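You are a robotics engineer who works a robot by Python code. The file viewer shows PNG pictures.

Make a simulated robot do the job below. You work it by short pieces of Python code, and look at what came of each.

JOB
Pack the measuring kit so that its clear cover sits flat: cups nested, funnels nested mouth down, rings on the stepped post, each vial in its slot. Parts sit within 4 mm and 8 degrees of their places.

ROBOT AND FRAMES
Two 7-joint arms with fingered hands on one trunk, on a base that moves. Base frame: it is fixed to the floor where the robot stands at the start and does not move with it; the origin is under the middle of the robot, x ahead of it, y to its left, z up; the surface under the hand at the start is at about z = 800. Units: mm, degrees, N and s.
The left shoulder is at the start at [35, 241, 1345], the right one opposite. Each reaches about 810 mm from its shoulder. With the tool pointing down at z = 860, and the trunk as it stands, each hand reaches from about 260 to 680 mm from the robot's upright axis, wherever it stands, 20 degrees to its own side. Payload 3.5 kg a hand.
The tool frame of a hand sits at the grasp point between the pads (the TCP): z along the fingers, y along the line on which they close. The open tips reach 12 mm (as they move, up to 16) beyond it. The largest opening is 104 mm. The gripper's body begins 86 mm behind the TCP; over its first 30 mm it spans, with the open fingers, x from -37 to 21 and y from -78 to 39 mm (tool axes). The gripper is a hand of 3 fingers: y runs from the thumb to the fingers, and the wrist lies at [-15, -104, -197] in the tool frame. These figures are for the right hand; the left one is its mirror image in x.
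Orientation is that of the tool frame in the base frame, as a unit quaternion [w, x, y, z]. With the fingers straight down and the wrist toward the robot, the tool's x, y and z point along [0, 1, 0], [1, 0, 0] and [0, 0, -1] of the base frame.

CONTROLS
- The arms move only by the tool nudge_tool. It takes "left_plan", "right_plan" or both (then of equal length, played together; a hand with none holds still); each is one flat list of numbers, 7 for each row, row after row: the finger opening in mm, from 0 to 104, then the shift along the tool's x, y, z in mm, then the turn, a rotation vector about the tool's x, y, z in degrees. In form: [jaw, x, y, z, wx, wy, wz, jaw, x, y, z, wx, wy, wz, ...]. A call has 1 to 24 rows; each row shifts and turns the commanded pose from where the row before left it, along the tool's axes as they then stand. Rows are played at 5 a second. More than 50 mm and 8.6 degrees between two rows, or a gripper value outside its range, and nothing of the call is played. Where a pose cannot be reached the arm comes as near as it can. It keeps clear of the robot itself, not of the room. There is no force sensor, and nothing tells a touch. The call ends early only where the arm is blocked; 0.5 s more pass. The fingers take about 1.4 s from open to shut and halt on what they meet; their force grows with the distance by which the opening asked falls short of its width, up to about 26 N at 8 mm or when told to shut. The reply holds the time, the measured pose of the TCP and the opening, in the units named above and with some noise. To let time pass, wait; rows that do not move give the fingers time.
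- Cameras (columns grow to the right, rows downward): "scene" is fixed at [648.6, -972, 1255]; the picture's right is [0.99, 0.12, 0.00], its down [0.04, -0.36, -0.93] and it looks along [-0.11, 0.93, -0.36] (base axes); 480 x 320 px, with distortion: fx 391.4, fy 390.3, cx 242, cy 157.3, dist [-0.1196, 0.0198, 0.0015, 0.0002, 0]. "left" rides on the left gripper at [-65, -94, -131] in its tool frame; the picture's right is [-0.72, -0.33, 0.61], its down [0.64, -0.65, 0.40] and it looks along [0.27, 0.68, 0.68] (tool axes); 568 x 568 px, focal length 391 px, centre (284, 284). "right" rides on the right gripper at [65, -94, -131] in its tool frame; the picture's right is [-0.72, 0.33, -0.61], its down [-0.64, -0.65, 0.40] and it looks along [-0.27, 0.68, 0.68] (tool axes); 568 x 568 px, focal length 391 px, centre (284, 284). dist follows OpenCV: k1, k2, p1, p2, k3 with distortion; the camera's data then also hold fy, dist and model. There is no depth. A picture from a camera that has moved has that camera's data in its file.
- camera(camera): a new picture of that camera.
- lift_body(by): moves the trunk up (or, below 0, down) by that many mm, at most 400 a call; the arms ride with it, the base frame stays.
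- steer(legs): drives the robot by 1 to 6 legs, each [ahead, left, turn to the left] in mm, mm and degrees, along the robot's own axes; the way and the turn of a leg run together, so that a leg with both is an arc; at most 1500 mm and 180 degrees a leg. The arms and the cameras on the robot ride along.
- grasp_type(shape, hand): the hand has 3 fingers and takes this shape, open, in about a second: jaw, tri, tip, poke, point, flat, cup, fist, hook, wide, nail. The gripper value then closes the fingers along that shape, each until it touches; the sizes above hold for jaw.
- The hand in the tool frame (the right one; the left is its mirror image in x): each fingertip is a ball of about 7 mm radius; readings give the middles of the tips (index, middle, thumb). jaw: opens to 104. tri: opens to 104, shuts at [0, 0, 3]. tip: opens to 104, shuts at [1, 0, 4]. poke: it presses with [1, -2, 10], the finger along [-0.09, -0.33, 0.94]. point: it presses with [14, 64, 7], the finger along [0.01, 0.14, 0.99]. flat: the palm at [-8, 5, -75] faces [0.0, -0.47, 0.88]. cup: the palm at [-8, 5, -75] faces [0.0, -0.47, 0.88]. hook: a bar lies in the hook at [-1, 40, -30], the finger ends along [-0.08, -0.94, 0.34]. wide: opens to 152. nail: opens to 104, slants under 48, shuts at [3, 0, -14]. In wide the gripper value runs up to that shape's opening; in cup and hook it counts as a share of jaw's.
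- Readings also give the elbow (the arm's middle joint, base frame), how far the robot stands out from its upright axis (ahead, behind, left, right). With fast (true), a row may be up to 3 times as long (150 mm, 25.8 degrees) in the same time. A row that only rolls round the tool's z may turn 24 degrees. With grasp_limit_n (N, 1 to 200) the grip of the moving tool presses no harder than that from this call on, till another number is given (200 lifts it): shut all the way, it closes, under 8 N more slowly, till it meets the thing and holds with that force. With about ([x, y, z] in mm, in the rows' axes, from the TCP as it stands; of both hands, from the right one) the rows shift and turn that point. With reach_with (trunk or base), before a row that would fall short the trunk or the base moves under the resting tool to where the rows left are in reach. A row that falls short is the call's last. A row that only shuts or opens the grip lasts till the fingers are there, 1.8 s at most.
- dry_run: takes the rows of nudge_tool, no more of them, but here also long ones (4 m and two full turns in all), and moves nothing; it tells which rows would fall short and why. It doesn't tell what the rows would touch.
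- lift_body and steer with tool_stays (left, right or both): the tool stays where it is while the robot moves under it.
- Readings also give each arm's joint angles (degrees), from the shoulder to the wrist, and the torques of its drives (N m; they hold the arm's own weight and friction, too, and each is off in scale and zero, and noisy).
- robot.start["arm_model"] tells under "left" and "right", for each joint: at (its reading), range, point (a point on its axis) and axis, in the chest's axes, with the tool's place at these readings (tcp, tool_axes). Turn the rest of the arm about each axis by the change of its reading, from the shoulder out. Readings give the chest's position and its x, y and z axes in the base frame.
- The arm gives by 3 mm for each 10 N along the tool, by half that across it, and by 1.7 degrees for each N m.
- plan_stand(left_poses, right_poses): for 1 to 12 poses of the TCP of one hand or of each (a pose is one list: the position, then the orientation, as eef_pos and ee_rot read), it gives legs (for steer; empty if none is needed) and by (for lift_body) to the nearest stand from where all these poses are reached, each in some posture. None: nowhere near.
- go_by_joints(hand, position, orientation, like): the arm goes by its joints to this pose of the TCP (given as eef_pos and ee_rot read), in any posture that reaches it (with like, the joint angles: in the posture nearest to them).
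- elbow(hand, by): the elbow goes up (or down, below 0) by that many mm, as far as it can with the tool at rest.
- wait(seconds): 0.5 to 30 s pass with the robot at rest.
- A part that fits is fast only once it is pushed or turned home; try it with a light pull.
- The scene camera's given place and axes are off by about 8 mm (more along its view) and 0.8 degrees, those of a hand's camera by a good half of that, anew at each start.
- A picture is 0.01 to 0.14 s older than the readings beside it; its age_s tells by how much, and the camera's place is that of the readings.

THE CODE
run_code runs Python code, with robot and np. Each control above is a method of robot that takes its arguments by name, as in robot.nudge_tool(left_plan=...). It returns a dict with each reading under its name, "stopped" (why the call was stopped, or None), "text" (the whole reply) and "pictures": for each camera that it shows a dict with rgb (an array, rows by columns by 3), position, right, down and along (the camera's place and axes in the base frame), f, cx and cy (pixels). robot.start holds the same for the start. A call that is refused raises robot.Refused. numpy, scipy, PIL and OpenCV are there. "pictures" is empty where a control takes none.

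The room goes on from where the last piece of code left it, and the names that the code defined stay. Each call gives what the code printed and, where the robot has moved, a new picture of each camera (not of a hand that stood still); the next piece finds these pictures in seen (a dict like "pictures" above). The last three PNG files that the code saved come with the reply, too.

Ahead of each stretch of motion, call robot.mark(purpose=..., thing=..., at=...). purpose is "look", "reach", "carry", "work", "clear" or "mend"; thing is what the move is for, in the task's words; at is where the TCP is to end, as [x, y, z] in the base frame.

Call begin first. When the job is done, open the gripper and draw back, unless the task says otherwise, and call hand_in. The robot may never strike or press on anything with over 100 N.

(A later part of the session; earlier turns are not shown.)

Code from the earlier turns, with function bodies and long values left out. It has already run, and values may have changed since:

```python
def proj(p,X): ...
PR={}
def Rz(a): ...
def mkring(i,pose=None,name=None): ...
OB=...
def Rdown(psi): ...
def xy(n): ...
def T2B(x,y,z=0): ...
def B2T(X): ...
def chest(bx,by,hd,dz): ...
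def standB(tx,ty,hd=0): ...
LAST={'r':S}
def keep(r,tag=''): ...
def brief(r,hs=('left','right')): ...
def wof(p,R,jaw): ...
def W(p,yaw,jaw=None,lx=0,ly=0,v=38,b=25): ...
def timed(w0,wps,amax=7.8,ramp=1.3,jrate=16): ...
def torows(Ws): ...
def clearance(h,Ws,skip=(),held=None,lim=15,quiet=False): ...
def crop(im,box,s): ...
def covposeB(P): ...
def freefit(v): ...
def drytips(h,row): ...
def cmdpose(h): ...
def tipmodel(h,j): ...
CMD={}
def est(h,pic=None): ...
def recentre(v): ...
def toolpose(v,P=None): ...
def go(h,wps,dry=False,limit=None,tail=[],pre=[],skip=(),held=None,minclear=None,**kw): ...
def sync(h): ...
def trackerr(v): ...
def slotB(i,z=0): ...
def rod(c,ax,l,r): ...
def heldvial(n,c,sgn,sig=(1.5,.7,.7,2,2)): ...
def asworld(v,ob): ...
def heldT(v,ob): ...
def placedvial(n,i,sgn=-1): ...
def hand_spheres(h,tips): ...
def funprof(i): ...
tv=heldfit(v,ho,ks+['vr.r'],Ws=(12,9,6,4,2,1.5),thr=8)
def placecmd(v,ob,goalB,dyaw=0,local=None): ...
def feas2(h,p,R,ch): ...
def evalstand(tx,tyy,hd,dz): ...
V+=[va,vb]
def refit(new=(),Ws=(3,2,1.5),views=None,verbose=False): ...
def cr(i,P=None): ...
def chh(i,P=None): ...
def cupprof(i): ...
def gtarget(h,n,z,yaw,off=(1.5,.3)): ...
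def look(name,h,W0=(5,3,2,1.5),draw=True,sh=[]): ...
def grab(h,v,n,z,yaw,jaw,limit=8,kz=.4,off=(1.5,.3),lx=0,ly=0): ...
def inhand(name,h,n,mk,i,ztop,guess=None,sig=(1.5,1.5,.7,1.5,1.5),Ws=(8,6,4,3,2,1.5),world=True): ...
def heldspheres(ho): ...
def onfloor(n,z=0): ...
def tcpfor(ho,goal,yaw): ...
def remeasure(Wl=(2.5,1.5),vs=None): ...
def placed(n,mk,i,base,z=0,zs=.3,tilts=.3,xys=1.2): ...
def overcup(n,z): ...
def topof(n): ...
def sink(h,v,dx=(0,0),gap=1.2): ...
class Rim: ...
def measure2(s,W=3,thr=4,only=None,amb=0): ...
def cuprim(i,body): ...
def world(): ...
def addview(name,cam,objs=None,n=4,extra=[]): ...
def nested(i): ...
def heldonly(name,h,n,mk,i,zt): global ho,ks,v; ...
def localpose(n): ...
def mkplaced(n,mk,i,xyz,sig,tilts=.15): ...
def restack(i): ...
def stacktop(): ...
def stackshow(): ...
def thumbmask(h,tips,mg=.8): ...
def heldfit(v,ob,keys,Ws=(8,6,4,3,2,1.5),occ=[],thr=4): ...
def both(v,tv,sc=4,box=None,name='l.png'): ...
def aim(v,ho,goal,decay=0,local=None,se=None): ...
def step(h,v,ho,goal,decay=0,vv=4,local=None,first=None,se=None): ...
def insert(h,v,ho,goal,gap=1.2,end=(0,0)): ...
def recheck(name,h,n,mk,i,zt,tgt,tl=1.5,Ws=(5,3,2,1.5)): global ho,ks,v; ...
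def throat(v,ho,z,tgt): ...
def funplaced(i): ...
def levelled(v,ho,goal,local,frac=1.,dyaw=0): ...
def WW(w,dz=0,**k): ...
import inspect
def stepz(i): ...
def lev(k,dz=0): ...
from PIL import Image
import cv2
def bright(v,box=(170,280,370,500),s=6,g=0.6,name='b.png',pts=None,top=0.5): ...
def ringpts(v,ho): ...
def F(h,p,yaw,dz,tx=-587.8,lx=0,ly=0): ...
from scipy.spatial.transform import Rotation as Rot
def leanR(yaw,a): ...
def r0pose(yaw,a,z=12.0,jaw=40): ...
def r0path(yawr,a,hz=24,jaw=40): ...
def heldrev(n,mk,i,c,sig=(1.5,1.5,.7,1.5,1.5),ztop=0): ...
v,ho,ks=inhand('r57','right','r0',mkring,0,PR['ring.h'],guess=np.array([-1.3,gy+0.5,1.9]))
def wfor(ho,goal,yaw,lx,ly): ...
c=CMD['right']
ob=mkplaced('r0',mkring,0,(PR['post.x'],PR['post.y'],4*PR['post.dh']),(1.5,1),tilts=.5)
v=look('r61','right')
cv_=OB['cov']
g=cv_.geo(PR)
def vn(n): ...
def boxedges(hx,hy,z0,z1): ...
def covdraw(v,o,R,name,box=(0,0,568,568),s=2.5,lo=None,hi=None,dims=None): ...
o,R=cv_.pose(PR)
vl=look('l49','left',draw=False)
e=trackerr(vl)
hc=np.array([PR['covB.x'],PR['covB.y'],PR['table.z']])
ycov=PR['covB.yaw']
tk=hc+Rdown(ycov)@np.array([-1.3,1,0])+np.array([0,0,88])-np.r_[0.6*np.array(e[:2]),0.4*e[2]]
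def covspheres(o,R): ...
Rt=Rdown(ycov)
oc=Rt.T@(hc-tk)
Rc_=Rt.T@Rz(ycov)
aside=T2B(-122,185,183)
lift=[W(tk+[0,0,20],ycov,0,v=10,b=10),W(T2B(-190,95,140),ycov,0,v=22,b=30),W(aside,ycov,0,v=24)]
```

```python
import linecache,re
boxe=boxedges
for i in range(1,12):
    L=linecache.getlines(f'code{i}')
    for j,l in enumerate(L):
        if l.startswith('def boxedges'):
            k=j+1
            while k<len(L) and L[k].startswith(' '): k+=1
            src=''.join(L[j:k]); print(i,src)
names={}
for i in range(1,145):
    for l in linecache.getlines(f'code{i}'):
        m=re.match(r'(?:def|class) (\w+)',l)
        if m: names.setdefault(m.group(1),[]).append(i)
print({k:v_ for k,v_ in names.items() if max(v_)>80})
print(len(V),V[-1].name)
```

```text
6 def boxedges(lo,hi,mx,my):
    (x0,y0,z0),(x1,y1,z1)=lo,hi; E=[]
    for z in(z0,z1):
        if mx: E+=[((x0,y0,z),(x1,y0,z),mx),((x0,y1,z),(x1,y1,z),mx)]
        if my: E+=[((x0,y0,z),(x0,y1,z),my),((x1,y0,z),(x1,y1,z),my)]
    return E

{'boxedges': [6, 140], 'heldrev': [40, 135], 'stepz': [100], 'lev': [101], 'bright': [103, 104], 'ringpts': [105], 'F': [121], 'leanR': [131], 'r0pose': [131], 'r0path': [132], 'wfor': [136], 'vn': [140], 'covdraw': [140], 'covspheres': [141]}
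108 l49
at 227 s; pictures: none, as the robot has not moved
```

```python
exec(src)
V.pop()
def covdraw(v,o,R,name,box=(0,0,568,568),s=2.5,lo=None,hi=None,dims=None):
    im=np.asarray(v.pic['rgb']).astype(float)[box[1]:box[3],box[0]:box[2]]
    if lo is not None: im=np.clip((im-lo)/(hi-lo),0,1)*255
    im=cv2.resize(im.astype(np.uint8),None,fx=s,fy=s,interpolation=cv2.INTER_CUBIC)
    hx,hy,h,kx,ky,kh=dims or (73,123,73,7.5,34.5,25)
    c=v.camera()
    for E,col in ((boxe(hx,hy,0,h),(255,0,0)),(boxe(kx,ky,h,h+kh),(0,200,0))):
        for a,b in E:
            n=max(4,int(np.linalg.norm(b-a)/5))
            X=o+(a+np.linspace(0,1,n)[:,None]*(b-a))@R.T
            for q in np.asarray(proj(c,X))[:,:2]:
                if np.all(np.abs(q)<2000): cv2.circle(im,(int(round((q[0]-box[0]+.5)*s-.5)),int(round((q[1]-box[1]+.5)*s-.5))),1,col,-1)
    Image.fromarray(im).save(name)
vl=look('l49','left',draw=False)
e=trackerr(vl)
hc=np.array([PR['covB.x'],PR['covB.y'],PR['table.z']]); ycov=PR['covB.yaw']
tk=hc+Rdown(ycov)@np.array([-1.3,1,0])+np.array([0,0,88])-np.r_[0.6*np.array(e[:2]),0.4*e[2]]
print(tk,B2T(tk),PR['cov.h'])
def covspheres(o,R):
    hx,hy,h=73,123,73; L=[]
    for a,b in boxe(hx,hy,0,h):
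        n=int(np.linalg.norm(b-a)/12)+2
        for t in np.linspace(0,1,n): L.append([*(o+R@(a+t*(b-a))),1.0])
    return np.array(L)
Rt=Rdown(ycov); oc=Rt.T@(hc-tk); Rc_=Rt.T@Rz(ycov)
cs=covspheres(oc,Rc_); print(type(heldspheres(ho)),np.array(heldspheres(ho)).shape)
aside=T2B(-122,185,183)
lift=[W(tk+[0,0,20],ycov,0,v=10,b=10),W(T2B(-190,95,140),ycov,0,v=22,b=30),W(aside,ycov,0,v=24)]
go('left',[W(tk+[0,0,12],ycov,34,v=18,b=6),W(tk,ycov,34,v=8,b=0.1)]+lift,dry=True,skip=('cov','knob'))
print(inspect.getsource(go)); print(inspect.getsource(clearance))
```

```text
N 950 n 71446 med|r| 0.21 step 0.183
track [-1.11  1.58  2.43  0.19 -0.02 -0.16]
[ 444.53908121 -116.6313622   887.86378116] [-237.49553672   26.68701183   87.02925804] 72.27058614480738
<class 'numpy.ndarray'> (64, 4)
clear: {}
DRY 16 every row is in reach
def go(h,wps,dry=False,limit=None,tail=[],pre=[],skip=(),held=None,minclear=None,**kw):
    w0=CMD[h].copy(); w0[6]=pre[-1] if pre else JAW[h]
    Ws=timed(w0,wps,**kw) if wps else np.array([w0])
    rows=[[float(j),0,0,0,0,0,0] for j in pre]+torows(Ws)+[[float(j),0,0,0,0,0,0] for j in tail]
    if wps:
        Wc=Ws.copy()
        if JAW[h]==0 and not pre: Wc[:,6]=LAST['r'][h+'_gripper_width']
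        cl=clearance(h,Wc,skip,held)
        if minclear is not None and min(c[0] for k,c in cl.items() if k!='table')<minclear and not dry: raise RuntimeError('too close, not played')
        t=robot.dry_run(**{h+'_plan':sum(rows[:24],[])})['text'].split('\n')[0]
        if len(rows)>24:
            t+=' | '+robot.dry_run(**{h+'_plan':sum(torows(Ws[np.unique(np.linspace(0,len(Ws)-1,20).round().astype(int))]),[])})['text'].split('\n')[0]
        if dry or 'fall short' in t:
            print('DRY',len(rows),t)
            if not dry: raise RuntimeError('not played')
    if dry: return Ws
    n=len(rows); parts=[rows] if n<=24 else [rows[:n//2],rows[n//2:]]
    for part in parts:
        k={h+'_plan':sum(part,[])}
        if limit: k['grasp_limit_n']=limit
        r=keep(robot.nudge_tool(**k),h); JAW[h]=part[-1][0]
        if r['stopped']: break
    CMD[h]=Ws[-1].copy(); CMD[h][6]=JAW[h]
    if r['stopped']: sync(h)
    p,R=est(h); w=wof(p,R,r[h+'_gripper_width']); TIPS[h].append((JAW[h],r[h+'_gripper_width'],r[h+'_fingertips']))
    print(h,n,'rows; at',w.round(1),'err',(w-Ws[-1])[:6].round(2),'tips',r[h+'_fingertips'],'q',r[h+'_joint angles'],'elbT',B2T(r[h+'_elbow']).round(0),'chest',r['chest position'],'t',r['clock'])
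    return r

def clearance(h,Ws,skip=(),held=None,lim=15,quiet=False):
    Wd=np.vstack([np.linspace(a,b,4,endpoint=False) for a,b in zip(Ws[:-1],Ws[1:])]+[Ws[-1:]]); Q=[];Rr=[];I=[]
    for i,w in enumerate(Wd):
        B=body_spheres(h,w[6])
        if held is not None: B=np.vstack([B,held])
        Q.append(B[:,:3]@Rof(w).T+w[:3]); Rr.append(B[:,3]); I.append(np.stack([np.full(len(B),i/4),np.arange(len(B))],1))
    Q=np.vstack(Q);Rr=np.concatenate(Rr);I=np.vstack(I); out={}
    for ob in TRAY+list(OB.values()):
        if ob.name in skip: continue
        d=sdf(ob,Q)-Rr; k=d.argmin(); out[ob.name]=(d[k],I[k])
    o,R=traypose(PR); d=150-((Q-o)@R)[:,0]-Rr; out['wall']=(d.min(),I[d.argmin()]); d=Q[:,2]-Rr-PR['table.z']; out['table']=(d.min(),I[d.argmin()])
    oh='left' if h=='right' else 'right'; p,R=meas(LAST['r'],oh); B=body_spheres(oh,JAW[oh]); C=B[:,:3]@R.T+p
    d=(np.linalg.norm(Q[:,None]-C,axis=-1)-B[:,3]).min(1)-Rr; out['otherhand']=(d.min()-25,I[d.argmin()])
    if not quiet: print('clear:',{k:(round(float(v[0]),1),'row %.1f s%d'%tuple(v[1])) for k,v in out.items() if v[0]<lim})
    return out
at 227 s; pictures: scene
```

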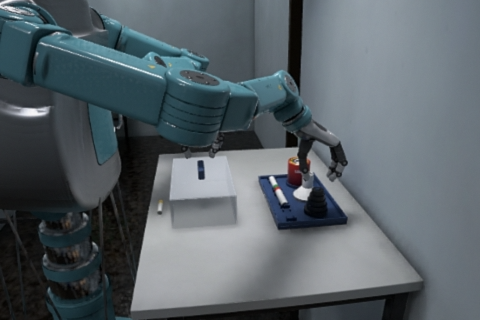

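```python
robot.mark(purpose="reach",thing="cover",at=[float(a) for a in tk])
go('left',[W(tk+[0,0,12],ycov,34,v=18,b=6),W(tk,ycov,34,v=8)],skip=('cov','knob'),tail=[0],limit=20)
```

```text
clear: {}
left 6 rows; at [ 444.4 -117.3  888.9   14.3   -0.1   -0.2   12. ] err [-0.15 -0.62  1.08  0.13 -0.07 -0.15] tips [[-6.5, 10.9, 4.4], [10.7, 12.4, 3.4], [-0.2, -14.8, 2.6]] q [70.1, 15.6, -99.1, 126.6, 24.8, -105.5, 106.9] elbT [-259.  308.  288.] chest [149.4, -202.4, 1224.3] t 230.3
at 230 s; pictures: scene, left
```

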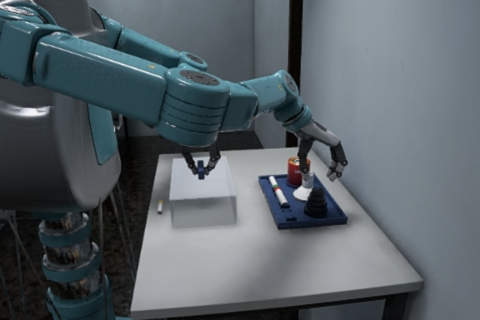

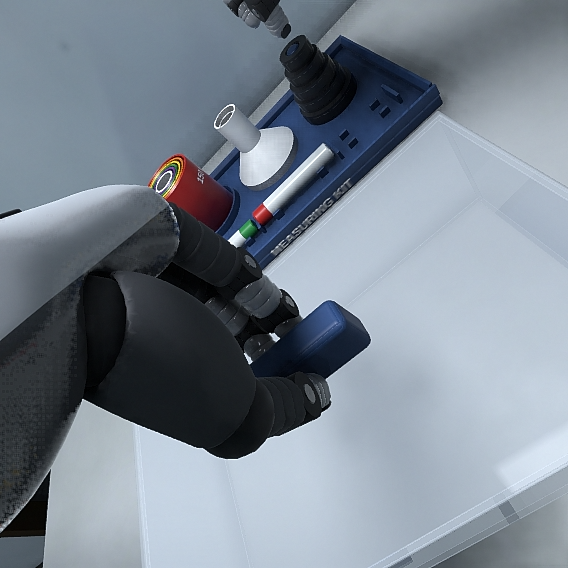

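```python
import copy
cov_t=OB.pop('cov'); knob_t=OB.pop('knob')
occ=[]
for x in (cov_t,knob_t):
    q=copy.copy(x); q.w=0; occ.append(q)
vcov0=addview('l50','left',world()+occ); V.append(vcov0); refit([vcov0],(5,3,2,1.5)); print(trackerr(vcov0).round(2))
o,R=cov_t.pose(PR)
covdraw(vcov0,o,R,'c1.png',box=(110,90,568,568),s=2.8,lo=110,hi=235)
p,Rt=toolpose(vcov0); oc0=Rt.T@(o-p); Rc0=Rt.T@R; print(oc0,Rot.from_matrix(Rc0@np.linalg.inv(Rdown(0).T)).as_rotvec(degrees=True))
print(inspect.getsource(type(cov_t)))
```

```text
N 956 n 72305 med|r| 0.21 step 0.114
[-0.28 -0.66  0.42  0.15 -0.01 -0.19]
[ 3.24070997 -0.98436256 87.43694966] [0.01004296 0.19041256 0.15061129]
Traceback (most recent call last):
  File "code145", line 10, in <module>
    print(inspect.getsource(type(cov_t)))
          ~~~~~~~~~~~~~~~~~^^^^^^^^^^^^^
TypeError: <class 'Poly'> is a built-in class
at 230 s; pictures: c1.png
```

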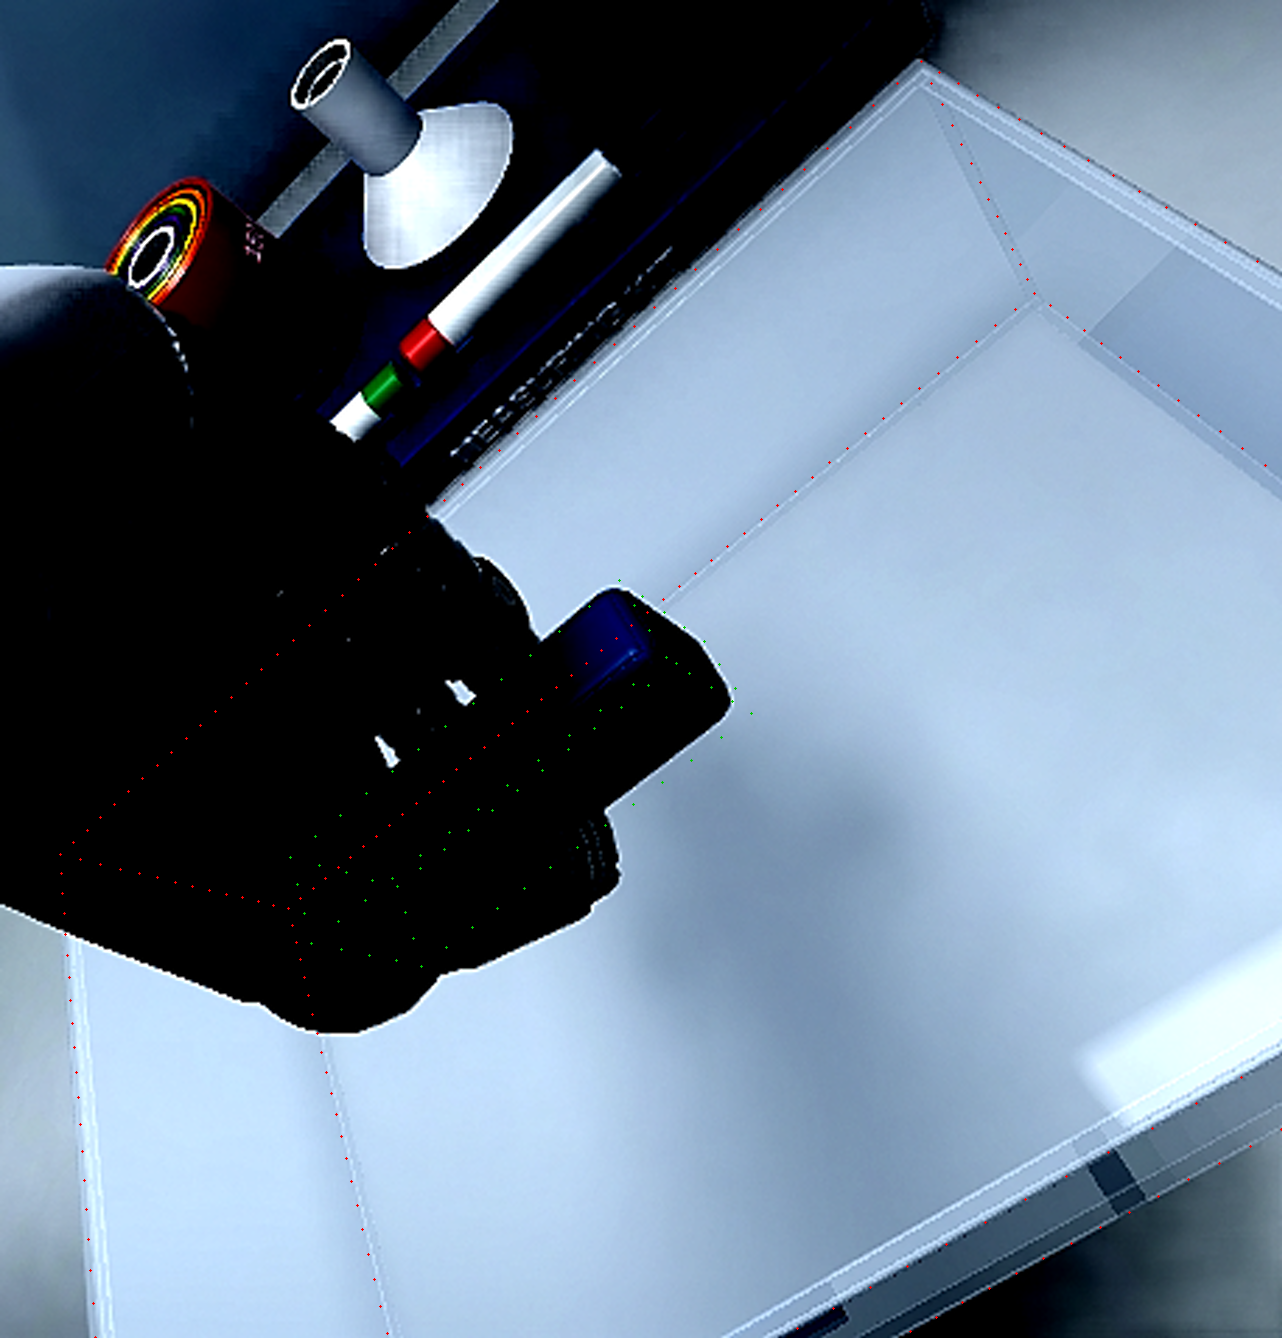

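```python
cs=covspheres(oc0,Rc0)
c=CMD['left']
lift=[W(c[:3]+[0,0,20],ycov,0,v=9,b=10),W(T2B(-190,95,140),ycov,0,v=20,b=30),W(aside,ycov,0,v=22)]
robot.mark(purpose="carry",thing="cover",at=[float(a) for a in aside])
go('left',lift,held=cs,minclear=12)
vcov1=addview('l51','left',[])
p,Rt=toolpose(vcov1)
covdraw(vcov1,p+Rt@oc0,Rt@Rc0,'c1.png',box=(110,90,568,568),s=2.8)
```

```text
clear: {'table': (-1.8, 'row 0.0 s109')}
left 13 rows; at [518.3  63.7 987.   14.3  -0.1  -0.2  11.1] err [ 0.05 -1.27  3.14  0.13 -0.05 -0.19] tips [[-6.5, 10.9, 4.4], [11.1, 12.1, 4.2], [-0.2, -14.8, 2.6]] q [84.8, 49.7, -85.0, 128.3, 45.3, -84.2, 79.9] elbT [-313.  461.  383.] chest [149.2, -204.0, 1224.8] t 233.2
at 233 s; pictures: scene, left, c1.png
```

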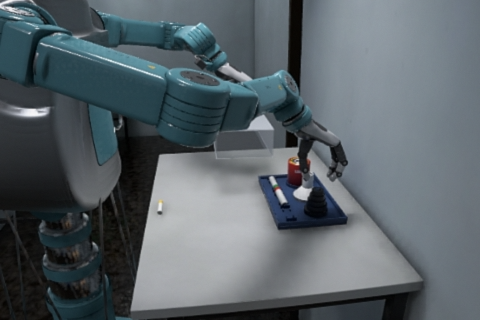

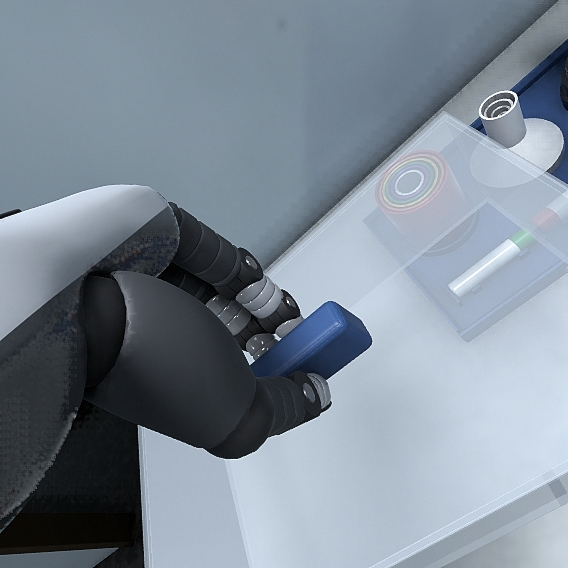

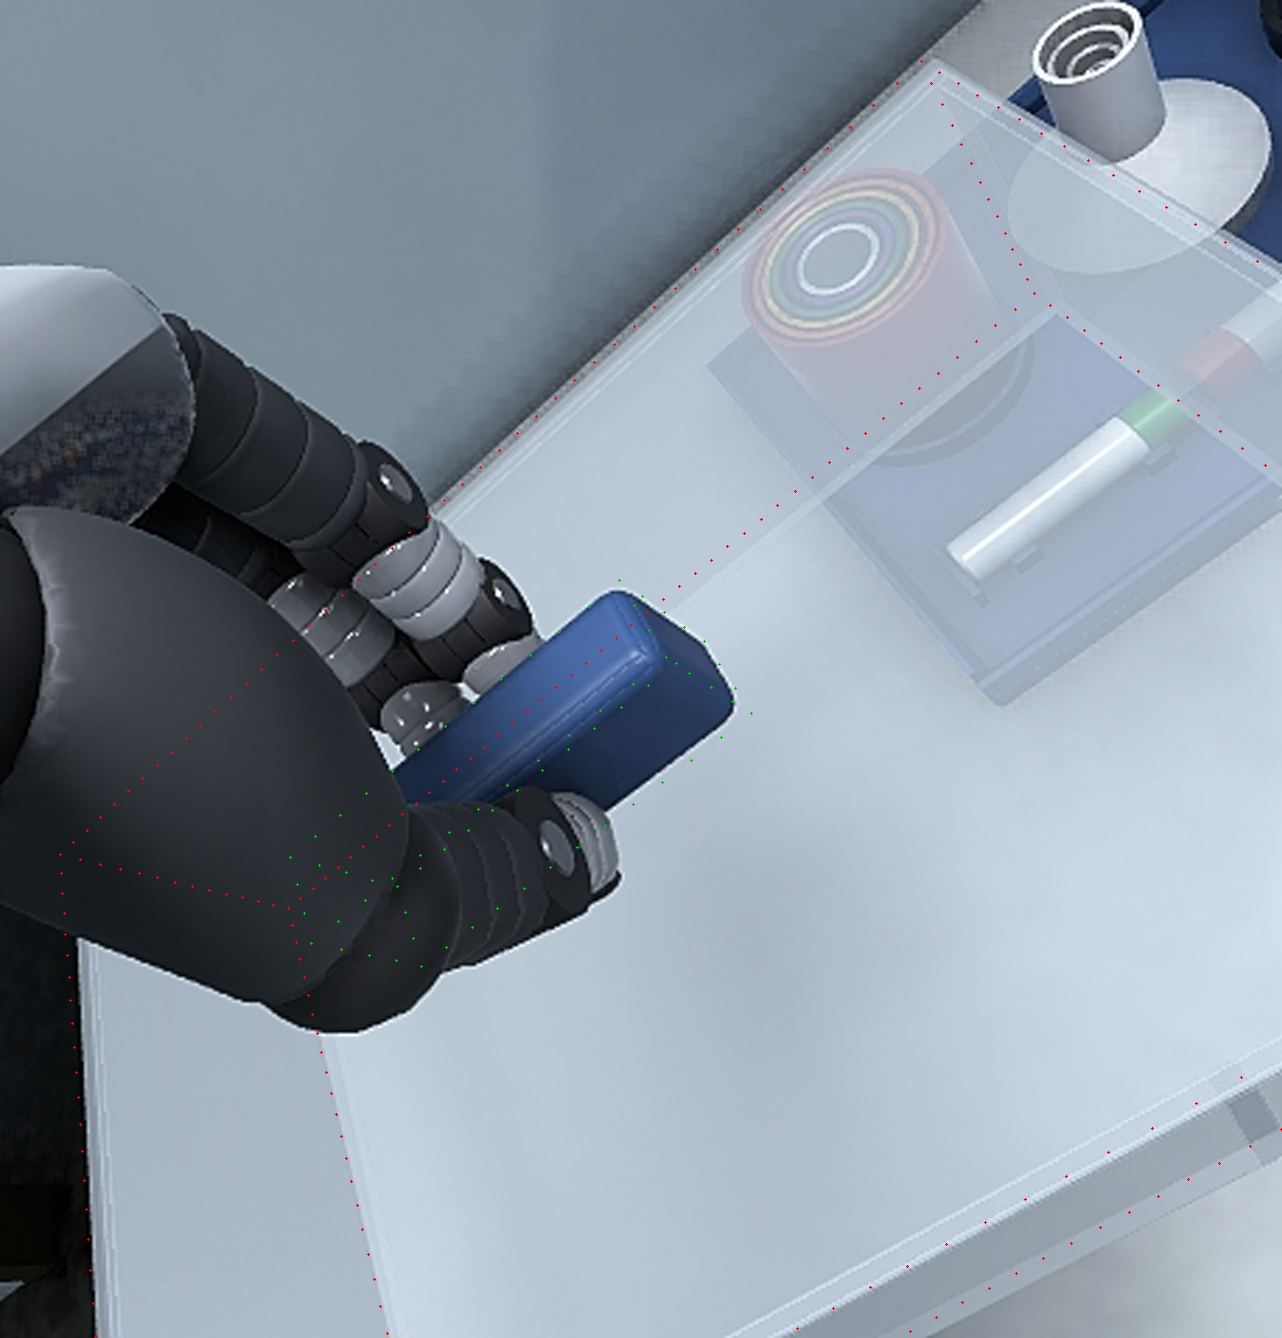

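```python
p,Rt=toolpose(vcov1)
for nme,x in (('cov',cov_t),('knob',knob_t)):
    q=copy.copy(x); q.w=0; q.pose=(lambda P,o=p+Rt@oc0,R=Rt@Rc0:(o,R)); OB[nme]=q
yv=PR['vy.yaw']-90
tv_=np.array([*xy('vy'),PR['table.z']+12.2])-Rdown(yv)@np.array([-2.5,-1,0]); print(B2T(tv_))
c=CMD['right']
wps=[W(T2B(-100,-70,95),14,34,v=36,b=40),W(T2B(-270,-10,48),yv,28,v=42,b=30),W(tv_+[0,0,24],yv,28,v=22)]
Ws=go('right',wps+[W(tv_,yv,26,v=10)],dry=True,skip=('vy',))
print(robot.plan_stand(right_poses=[[*map(float,tv_),*map(float,np.roll(Rot.from_matrix(Rdown(yv)).as_quat(),1))]])['text'][:400])
```

```text
[-342.2655699     7.24632254   12.2       ]
clear: {'table': (0.6, 'row 15.0 s23')}
DRY 15 right hand would fall short: row 9, 10, 11, 12, 13 (row 9: the arm would meet the robot's body; short by 17.0 mm and 0.0 degrees; the last pose is in reach with the trunk moved by 100.0 mm; with reach_with the robot looks for a place from which the rows are in reach)
legs: []
by: 100.0
at 233 s; pictures: scene
```

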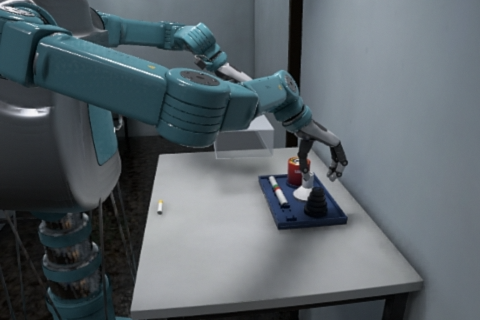

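```python
def pq(p,R): return [*map(float,p),*map(float,np.roll(Rot.from_matrix(R).as_quat(),1))]
sl=slotB(2,12)
RP=[pq(tv_,Rdown(yv)),pq(tv_+[0,0,26],Rdown(yv)),pq(T2B(-280,-10,50),Rdown(yv)),pq(sl,leanR(14,15)),pq(sl+[0,0,30],leanR(14,15))]
LP=[pq(aside,Rdown(14)),pq(T2B(0,0,185),Rdown(14)),pq(T2B(0,0,97),Rdown(14))]
print(robot.plan_stand(right_poses=RP,left_poses=LP)['text'])
for dz in (-40,-20,0,20):
    ch=chest(*standB(-587.8,12.8,0.2),dz)
    print(dz,[int(feas2('right',np.array(x[:3]),Rot.from_quat(np.roll(x[3:],-1)).as_matrix(),ch)) for x in RP],[int(feas2('left',np.array(x[:3]),Rot.from_quat(np.roll(x[3:],-1)).as_matrix(),ch)) for x in LP])
for a in (0,8,12,16,20):
    R=leanR(14,a); ax=slotB(2,0.85+5.6+3); p=ax-R@np.array([-2.5,-1,6.0])
    for j in (10,20):
        w=wof(p,R,j); cl=clearance('right',np.array([w,w]),skip=('vy',),quiet=True)
        print(a,j,{k:(round(float(x[0]),1),int(x[1][1])) for k,x in cl.items() if x[0]<8})
```

```text
legs: [[0.0, -225.0, 0.0], [0.0, 0.0, 15.0]]
by: 0.0
-40 [1, 1, 1, 1, 1] [1, 1, 1]
-20 [1, 1, 1, 1, 1] [1, 1, 1]
0 [1, 1, 1, 1, 1] [1, 1, 1]
20 [1, 1, 1, 1, 1] [1, 1, 1]
0 10 {'tray': (4.0, 23), 'post': (7.6, 7), 'slots': (0.6, 23), 'r3': (6.2, 11), 'r2': (-0.9, 7), 'r1': (2.5, 7), 'r0': (7.1, 6)}
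0 20 {'tray': (3.9, 23), 'post': (5.2, 7), 'slots': (3.8, 23), 'r4': (6.4, 15), 'r3': (3.9, 12), 'r2': (-2.6, 7), 'r1': (-0.2, 7), 'r0': (4.8, 6)}
8 10 {'tray': (3.0, 79), 'slots': (1.7, 23), 'r2': (5.7, 7), 'r1': (6.9, 7)}
8 20 {'tray': (2.3, 79), 'slots': (4.9, 23), 'r2': (3.7, 9), 'r1': (4.2, 7), 'r0': (7.8, 7)}
12 10 {'tray': (2.1, 79), 'slots': (2.3, 23)}
12 20 {'tray': (1.1, 79), 'slots': (5.4, 23), 'r2': (6.7, 10), 'r1': (6.8, 7)}
16 10 {'tray': (1.2, 79), 'slots': (3.0, 23)}
16 20 {'tray': (-0.2, 79), 'slots': (5.2, 79)}
20 10 {'tray': (0.3, 79), 'slots': (3.0, 79)}
20 20 {'tray': (-1.4, 79), 'slots': (5.0, 79), 'table': (7.7, 79)}
at 233 s; pictures: scene
```

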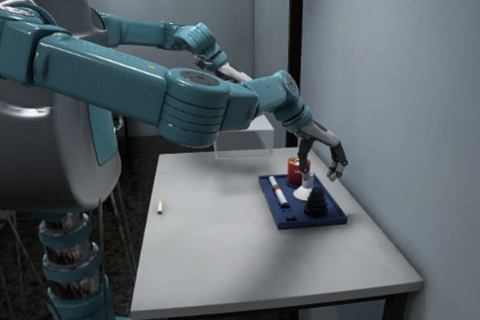

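```python
for nme,P_ in (('grasp',[RP[0]]),('h12',[pq(tv_+[0,0,12],Rdown(yv))]),('hover',[RP[1]]),('mid',[RP[2]]),('grasp+slot',[RP[0],RP[3]]),('grasp+hover',RP[:2]),('allR',RP)):
    print(nme,robot.plan_stand(right_poses=P_)['text'].replace('\n',' '))
print('graspR+L',robot.plan_stand(right_poses=[RP[0]],left_poses=LP)['text'].replace('\n',' '))
for x in LP: print('graspR+L1',robot.plan_stand(right_poses=[RP[0]],left_poses=[x])['text'].replace('\n',' '))
for z in (0,24):
    Ws=go('right',[W(tv_+[0,0,z],yv,28,v=45)],dry=True,skip=('vy',))
```

```text
grasp legs: [] by: 100.0
h12 legs: [[-75.0, 75.0, 0.0]] by: 0.0
hover legs: [] by: 200.0
mid legs: [] by: 100.0
grasp+slot legs: [[-75.0, 75.0, 0.0]] by: 0.0
grasp+hover legs: [[-75.0, 75.0, 0.0]] by: 0.0
allR legs: [[-75.0, 75.0, 0.0]] by: 0.0
graspR+L legs: [[0.0, -75.0, 0.0], [0.0, 0.0, -15.0]] by: 100.0
graspR+L1 legs: [] by: 100.0
graspR+L1 legs: [[0.0, 0.0, -15.0]] by: 100.0
graspR+L1 legs: [[0.0, -75.0, 0.0], [0.0, 0.0, -15.0]] by: 100.0
clear: {'post': (13.8, 'row 1.5 s47'), 'r0': (11.7, 'row 1.8 s47'), 'table': (0.5, 'row 10.0 s23')}
DRY 10 right hand would fall short: row 8, 9, 10 (row 8: the arm would meet the robot's body; short by 22.0 mm and 0.0 degrees; the last pose is in reach with the trunk moved by 100.0 mm; with reach_with the robot looks for a place from which the rows are in reach)
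clear: {'r0': (14.7, 'row 1.8 s47')}
DRY 10 right hand would fall short: row 8, 9, 10 (row 8: the arm would meet the robot's body; short by 27.0 mm and 0.0 degrees; the last pose is in reach with the trunk moved by 150.0 mm; with reach_with the robot looks for a place from which the rows are in reach)
at 233 s; pictures: scene
```

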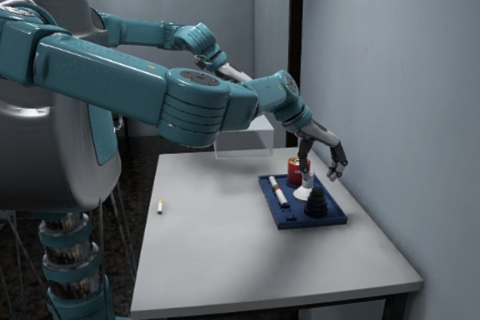

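```python
def drytxt(h,wps):
    w0=CMD[h].copy(); Ws=timed(w0,wps); idx=np.unique(np.linspace(0,len(Ws)-1,min(len(Ws),23)).round().astype(int))
    return robot.dry_run(**{h+'_plan':sum(torows(Ws[idx]),[])})['text'].split('\n')[0][:170]
for back,left in ((40,0),(55,0),(70,0),(85,0),(55,25),(70,25)):
    d=Rz(14.2)@np.array([back,-left,0.])
    wr=[W(T2B(-100,-70,95)+d,14,34,v=45,b=40),W(T2B(-270,-10,48)+d,yv,28,v=45,b=30),W(tv_+[0,0,24]+d,yv,28,v=30),W(tv_+d,yv,28,v=30),W(tv_+d+[0,0,26],yv,28,v=30),W(T2B(-200,-40,60)+d,14,28,v=45,b=30),WW(wof(sl+d,leanR(14,12),28),0,v=45)]
    wl=[W(aside+d,14,0,v=45),W(T2B(0,0,185)+d,14,0,v=45),W(T2B(0,0,95)+d,14,0,v=30)]
    print(back,left,'R:',drytxt('right',wr)); print('      L:',drytxt('left',wl))
```

```text
40 0 R: right hand would fall short: row 8, 9, 10 (row 8: the arm would meet the robot's body; short by 7.0 mm and 0.0 degrees; another posture of the arm reaches the last pose; 
      L: left hand would fall short: row 7, 8, 9, 10 (row 7: the arm would meet the other arm; short by 29.0 mm and 0.0 degrees; the last pose is in reach with the trunk moved by 
55 0 R: right hand would fall short: row 9, 10 (row 9: the arm would meet the robot's body; short by 24.0 mm and 0.0 degrees; another posture of the arm reaches the last pose; wi
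      L: left hand would fall short: row 7, 8, 9, 10 (row 7: the arm would meet the other arm; short by 23.0 mm and 0.0 degrees; the last pose is in reach with the trunk moved by 
70 0 R: right hand would fall short: row 9 (row 9: the arm would meet the robot's body; short by 16.0 mm and 0.0 degrees; another posture of the arm reaches the last pose; with r
      L: left hand would fall short: row 8, 9, 10, 11 (row 8: the arm would meet the other arm; short by 8.0 mm and 0.0 degrees; the last pose is in reach with the trunk moved by 
85 0 R: every row is in reach
      L: left hand would fall short: row 9, 10, 11 (row 9: the arm would meet the other arm; short by 10.0 mm and 0.0 degrees; another posture of the arm reaches the last pose; wi
55 25 R: right hand would fall short: row 9, 10 (row 9: the arm would meet the robot's body; short by 19.0 mm and 0.0 degrees; another posture of the arm reaches the last pose; wi
      L: left hand would fall short: row 6, 7, 8, 9, 10 (row 6: the arm would meet the other arm; short by 18.0 mm and 0.0 degrees; the last pose is in reach with the trunk moved 
70 25 R: right hand would fall short: row 9 (row 9: the arm would meet the robot's body; short by 8.0 mm and 0.0 degrees; another posture of the arm reaches the last pose; with re
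      L: left hand would fall short: row 7, 8, 9, 10, 11 (row 7: the arm would meet the other arm; short by 20.0 mm and 0.0 degrees; the last pose is in reach with the trunk moved
at 233 s; pictures: scene
```

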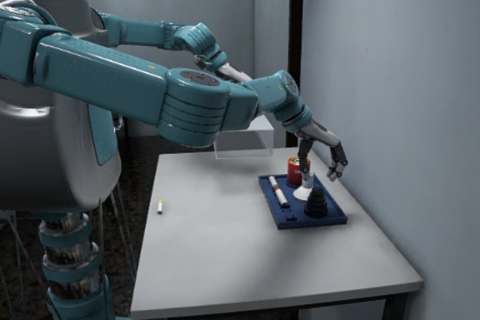

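```python
robot.mark(purpose="reach",thing="yellow vial",at=[float(a) for a in tv_])
r=keep(robot.steer(legs=[[-90,0,0]],tool_stays='left'),'steer'); brief(r)
sync('left'); sync('right')
vr_=look('r62','right')
vcov1=addview('l52','left',[])
p,Rt=toolpose(vcov1)
for nme,x in (('cov',cov_t),('knob',knob_t)):
    q=copy.copy(x); q.w=0; q.pose=(lambda P,o=p+Rt@oc0,R=Rt@Rc0:(o,R)); OB[nme]=q
wps=[W(T2B(-160,-60,80),14,34,v=34,b=40),W(T2B(-285,-10,44),yv,28,v=40,b=30),W(tv_+[0,0,24],yv,28,v=22)]
Ws=go('right',wps+[W(tv_,yv,26,v=10)],dry=True,skip=('vy',))
```

```text
left [521.6  64.6 986.8] T [-118.8  183.9  186. ] yaw 14.2 tilt [-0.1 -0.1] w 11.0 q [85.9, 42.1, -84.0, 106.2, 48.4, -75.5, 68.1] elb [-375.  434.  382.]
right [ 637.5 -177.1  903.3] T [-64.9 -78.7 102.5] yaw 14.1 tilt [ 0.  -0.2] w 38.9 q [76.8, 22.2, -83.7, 80.6, 38.7, -67.7, 65.9] elb [-341. -315.  332.]
base [26.7, -237.2, 14.0] chest [64.6, -225.5, 1227.4] pitch 6.4 t 235.5
cmd left [520.81  63.95 987.23  14.3   -0.    -0.17   0.  ]
cmd right [ 638.43 -176.46  903.94   14.14   -0.17    0.04   40.  ]
N 962 n 73314 med|r| 0.209 step 0.067
track [-0.36  0.35 -0.3  -0.03 -0.    0.02]
clear: {'table': (0.6, 'row 13.0 s23')}
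DRY 13 every row is in reach
at 236 s; pictures: scene, right, r.png
```

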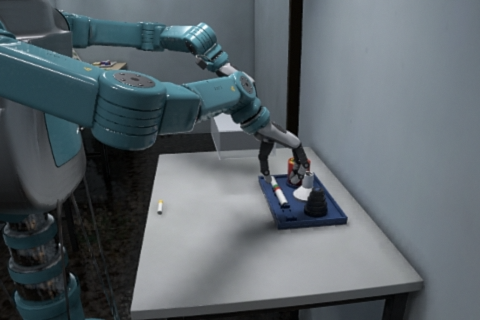

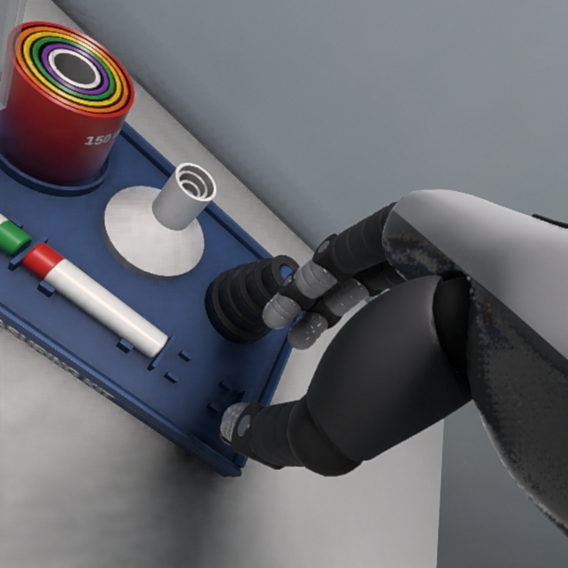

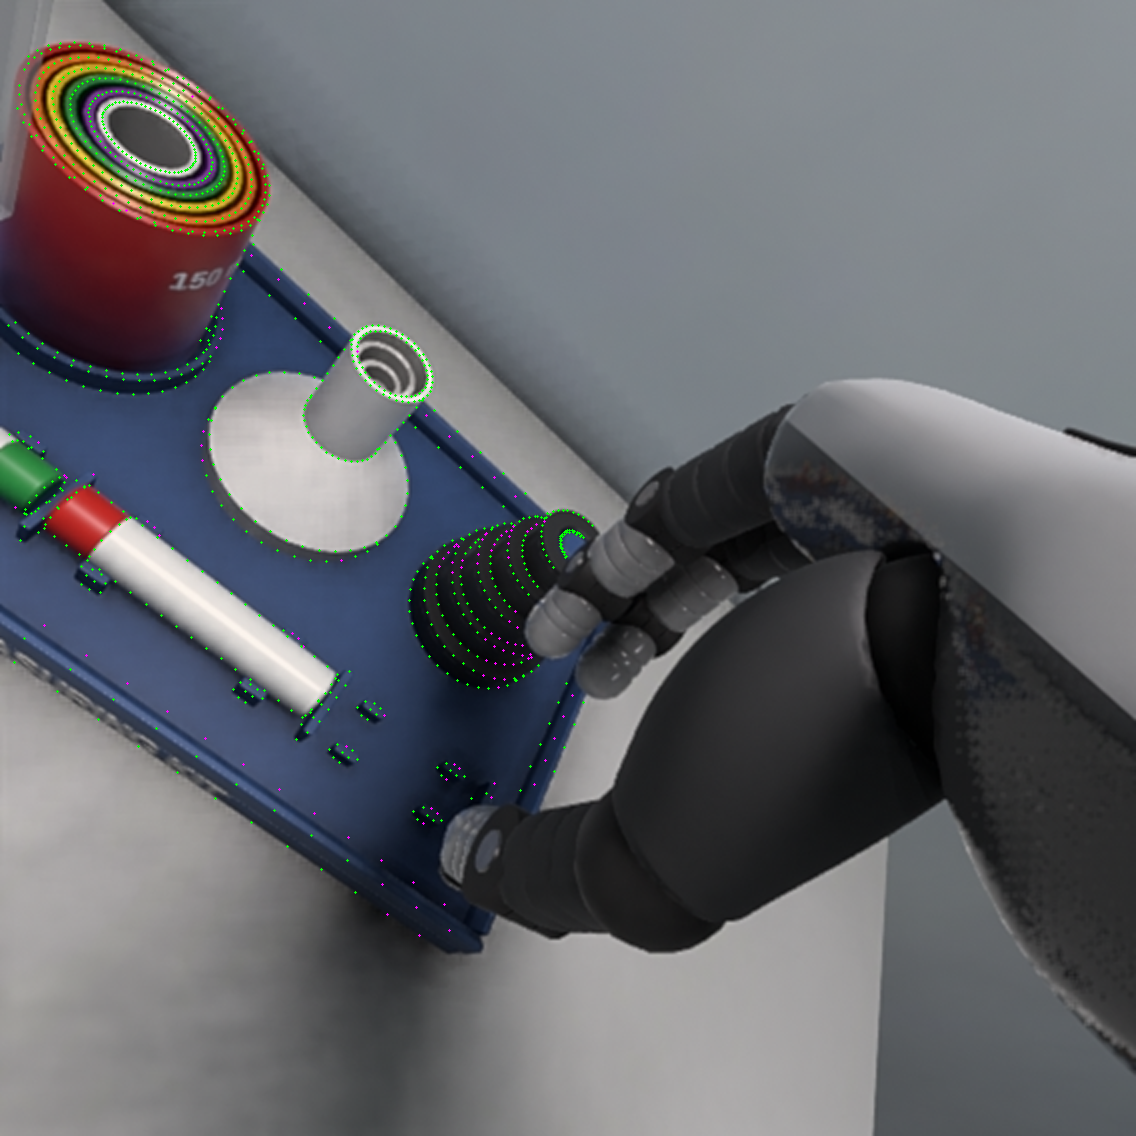

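```python
go('right',wps)
vr_=look('r63','right',W0=(6,4,3,2,1.5),sh=['vy.'])
```

```text
clear: {}
right 11 rows; at [ 346.8 -161.2  836.1   15.4   -0.     0.1   28.2] err [-0.84 -0.37 -0.96  0.02 -0.01  0.14] tips [[5.8, 21.0, 3.9], [-10.7, 21.1, 4.5], [-0.1, -21.5, 2.9]] q [57.6, 16.2, -99.1, 122.0, 11.7, -102.6, 100.6] elbT [-385. -285.  232.] chest [65.0, -225.4, 1227.4] t 238.2
N 968 n 74155 med|r| 0.21 step 0.061
track [-0.48 -0.31 -0.6   0.02 -0.04  0.12]
vy. x=347.27(0.17) y=-163.43(0.17) yaw=105.29(0.13) l=54.52(0.23) r=5.40(0.04) rc=5.57(0.05) cl=13.87(0.18)
at 238 s; pictures: scene, right, r.png
```

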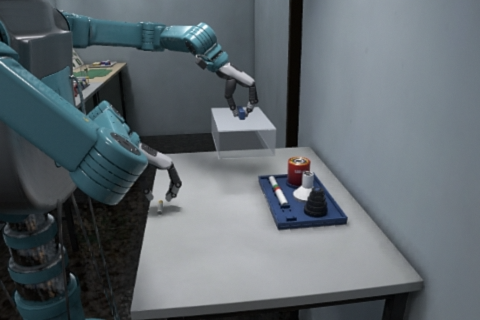

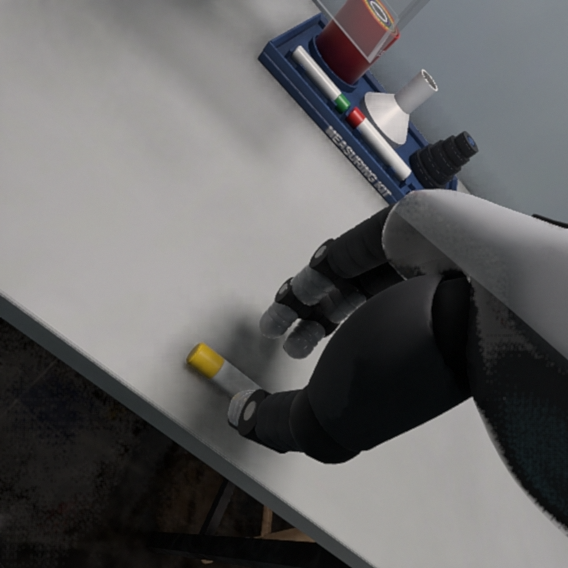

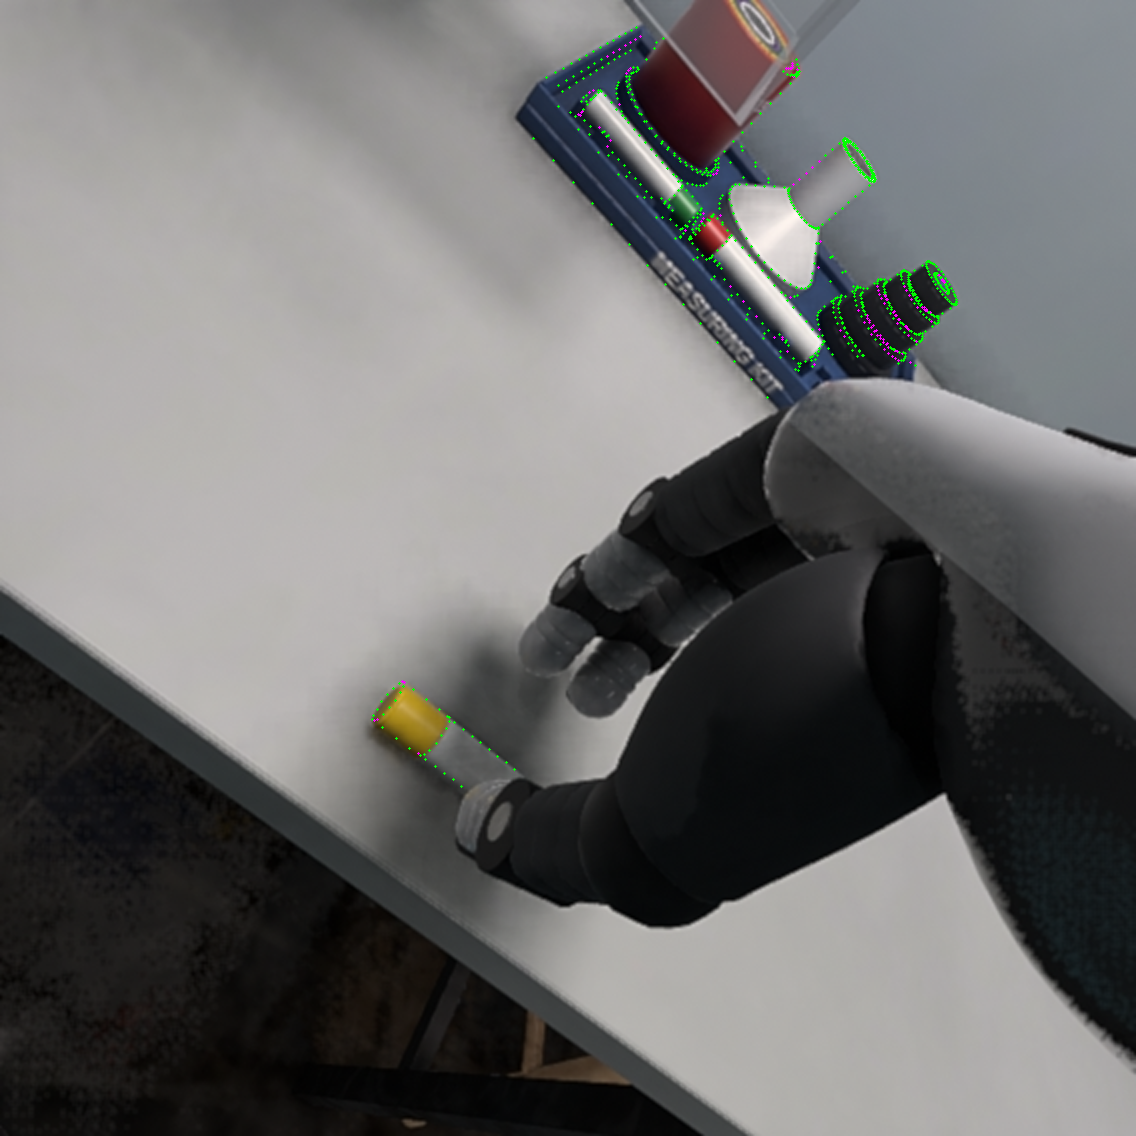

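```python
e=trackerr(vr_); yv=PR['vy.yaw']-90
tv_=np.array([*xy('vy'),PR['table.z']+11.8])-Rdown(yv)@np.array([-2.0,-1,0])-np.r_[0.6*np.array(e[:2]),0.4*e[2]]
go('right',[W(tv_+[0,0,9],yv,24,v=16,b=5),W(tv_,yv,24,v=7)],skip=('vy',),tail=[0],limit=8)
vy_t=OB.pop('vy')
tips=np.array(LAST['r']['right_fingertips']); gy=(tips[:2,1].mean()+tips[2,1])/2
def vialcheck(name,hc,sig=(1.5,1,1,3,3),Ws=(8,6,4,3,2,1.5)):
    global v,ho,ks,tv
    v=addview(name,'right'); ho,ks=heldvial('vy',hc,1,sig=sig); ho.n=24; ho.sil=[(1,2,24),(3,4,6)]
    tv=heldfit(v,ho,ks,Ws=Ws,thr=5); v.objs=v.objs+[asworld(v,ho)]
    V.append(v); refit([v],(4,3,2,1.5)); print('track',trackerr(v).round(2)); print(heldT(v,ho),B2T(slotB(2)))
    both(v,tv,sc=6,box=(160,270,380,480),name='r.png')
vialcheck('r64',[-2,gy,6.2])
```

```text
clear: {'table': (0.4, 'row 4.0 s23')}
right 5 rows; at [ 348.  -161.   813.    15.4   -0.     0.1    1.2] err [-0.02  0.09  0.13  0.08 -0.03  0.11] tips [[6.9, 9.7, 5.0], [-11.9, 8.1, 5.8], [-0.8, -14.3, 3.4]] q [55.7, 16.5, -100.7, 118.5, 9.1, -99.1, 100.8] elbT [-392. -288.  224.] chest [64.9, -225.4, 1227.4] t 240.2
held h.vy.x=-2.34(0.24) h.vy.y=-2.37(0.51) h.vy.z=5.91(0.71) h.vy.a=0.34(0.73) h.vy.b=-1.21(0.87)
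N 974 n 74977 med|r| 0.21 step 0.046
track [-0.16  0.14 -0.14  0.1   0.01  0.12]
(array([-344.35245496,    4.76836948,    5.98469668]), array([-0.0180234 ,  0.99965491, -0.01911094])) [-45.22589655 -80.89905864   9.13266681]
at 240 s; pictures: scene, right, r.png
```

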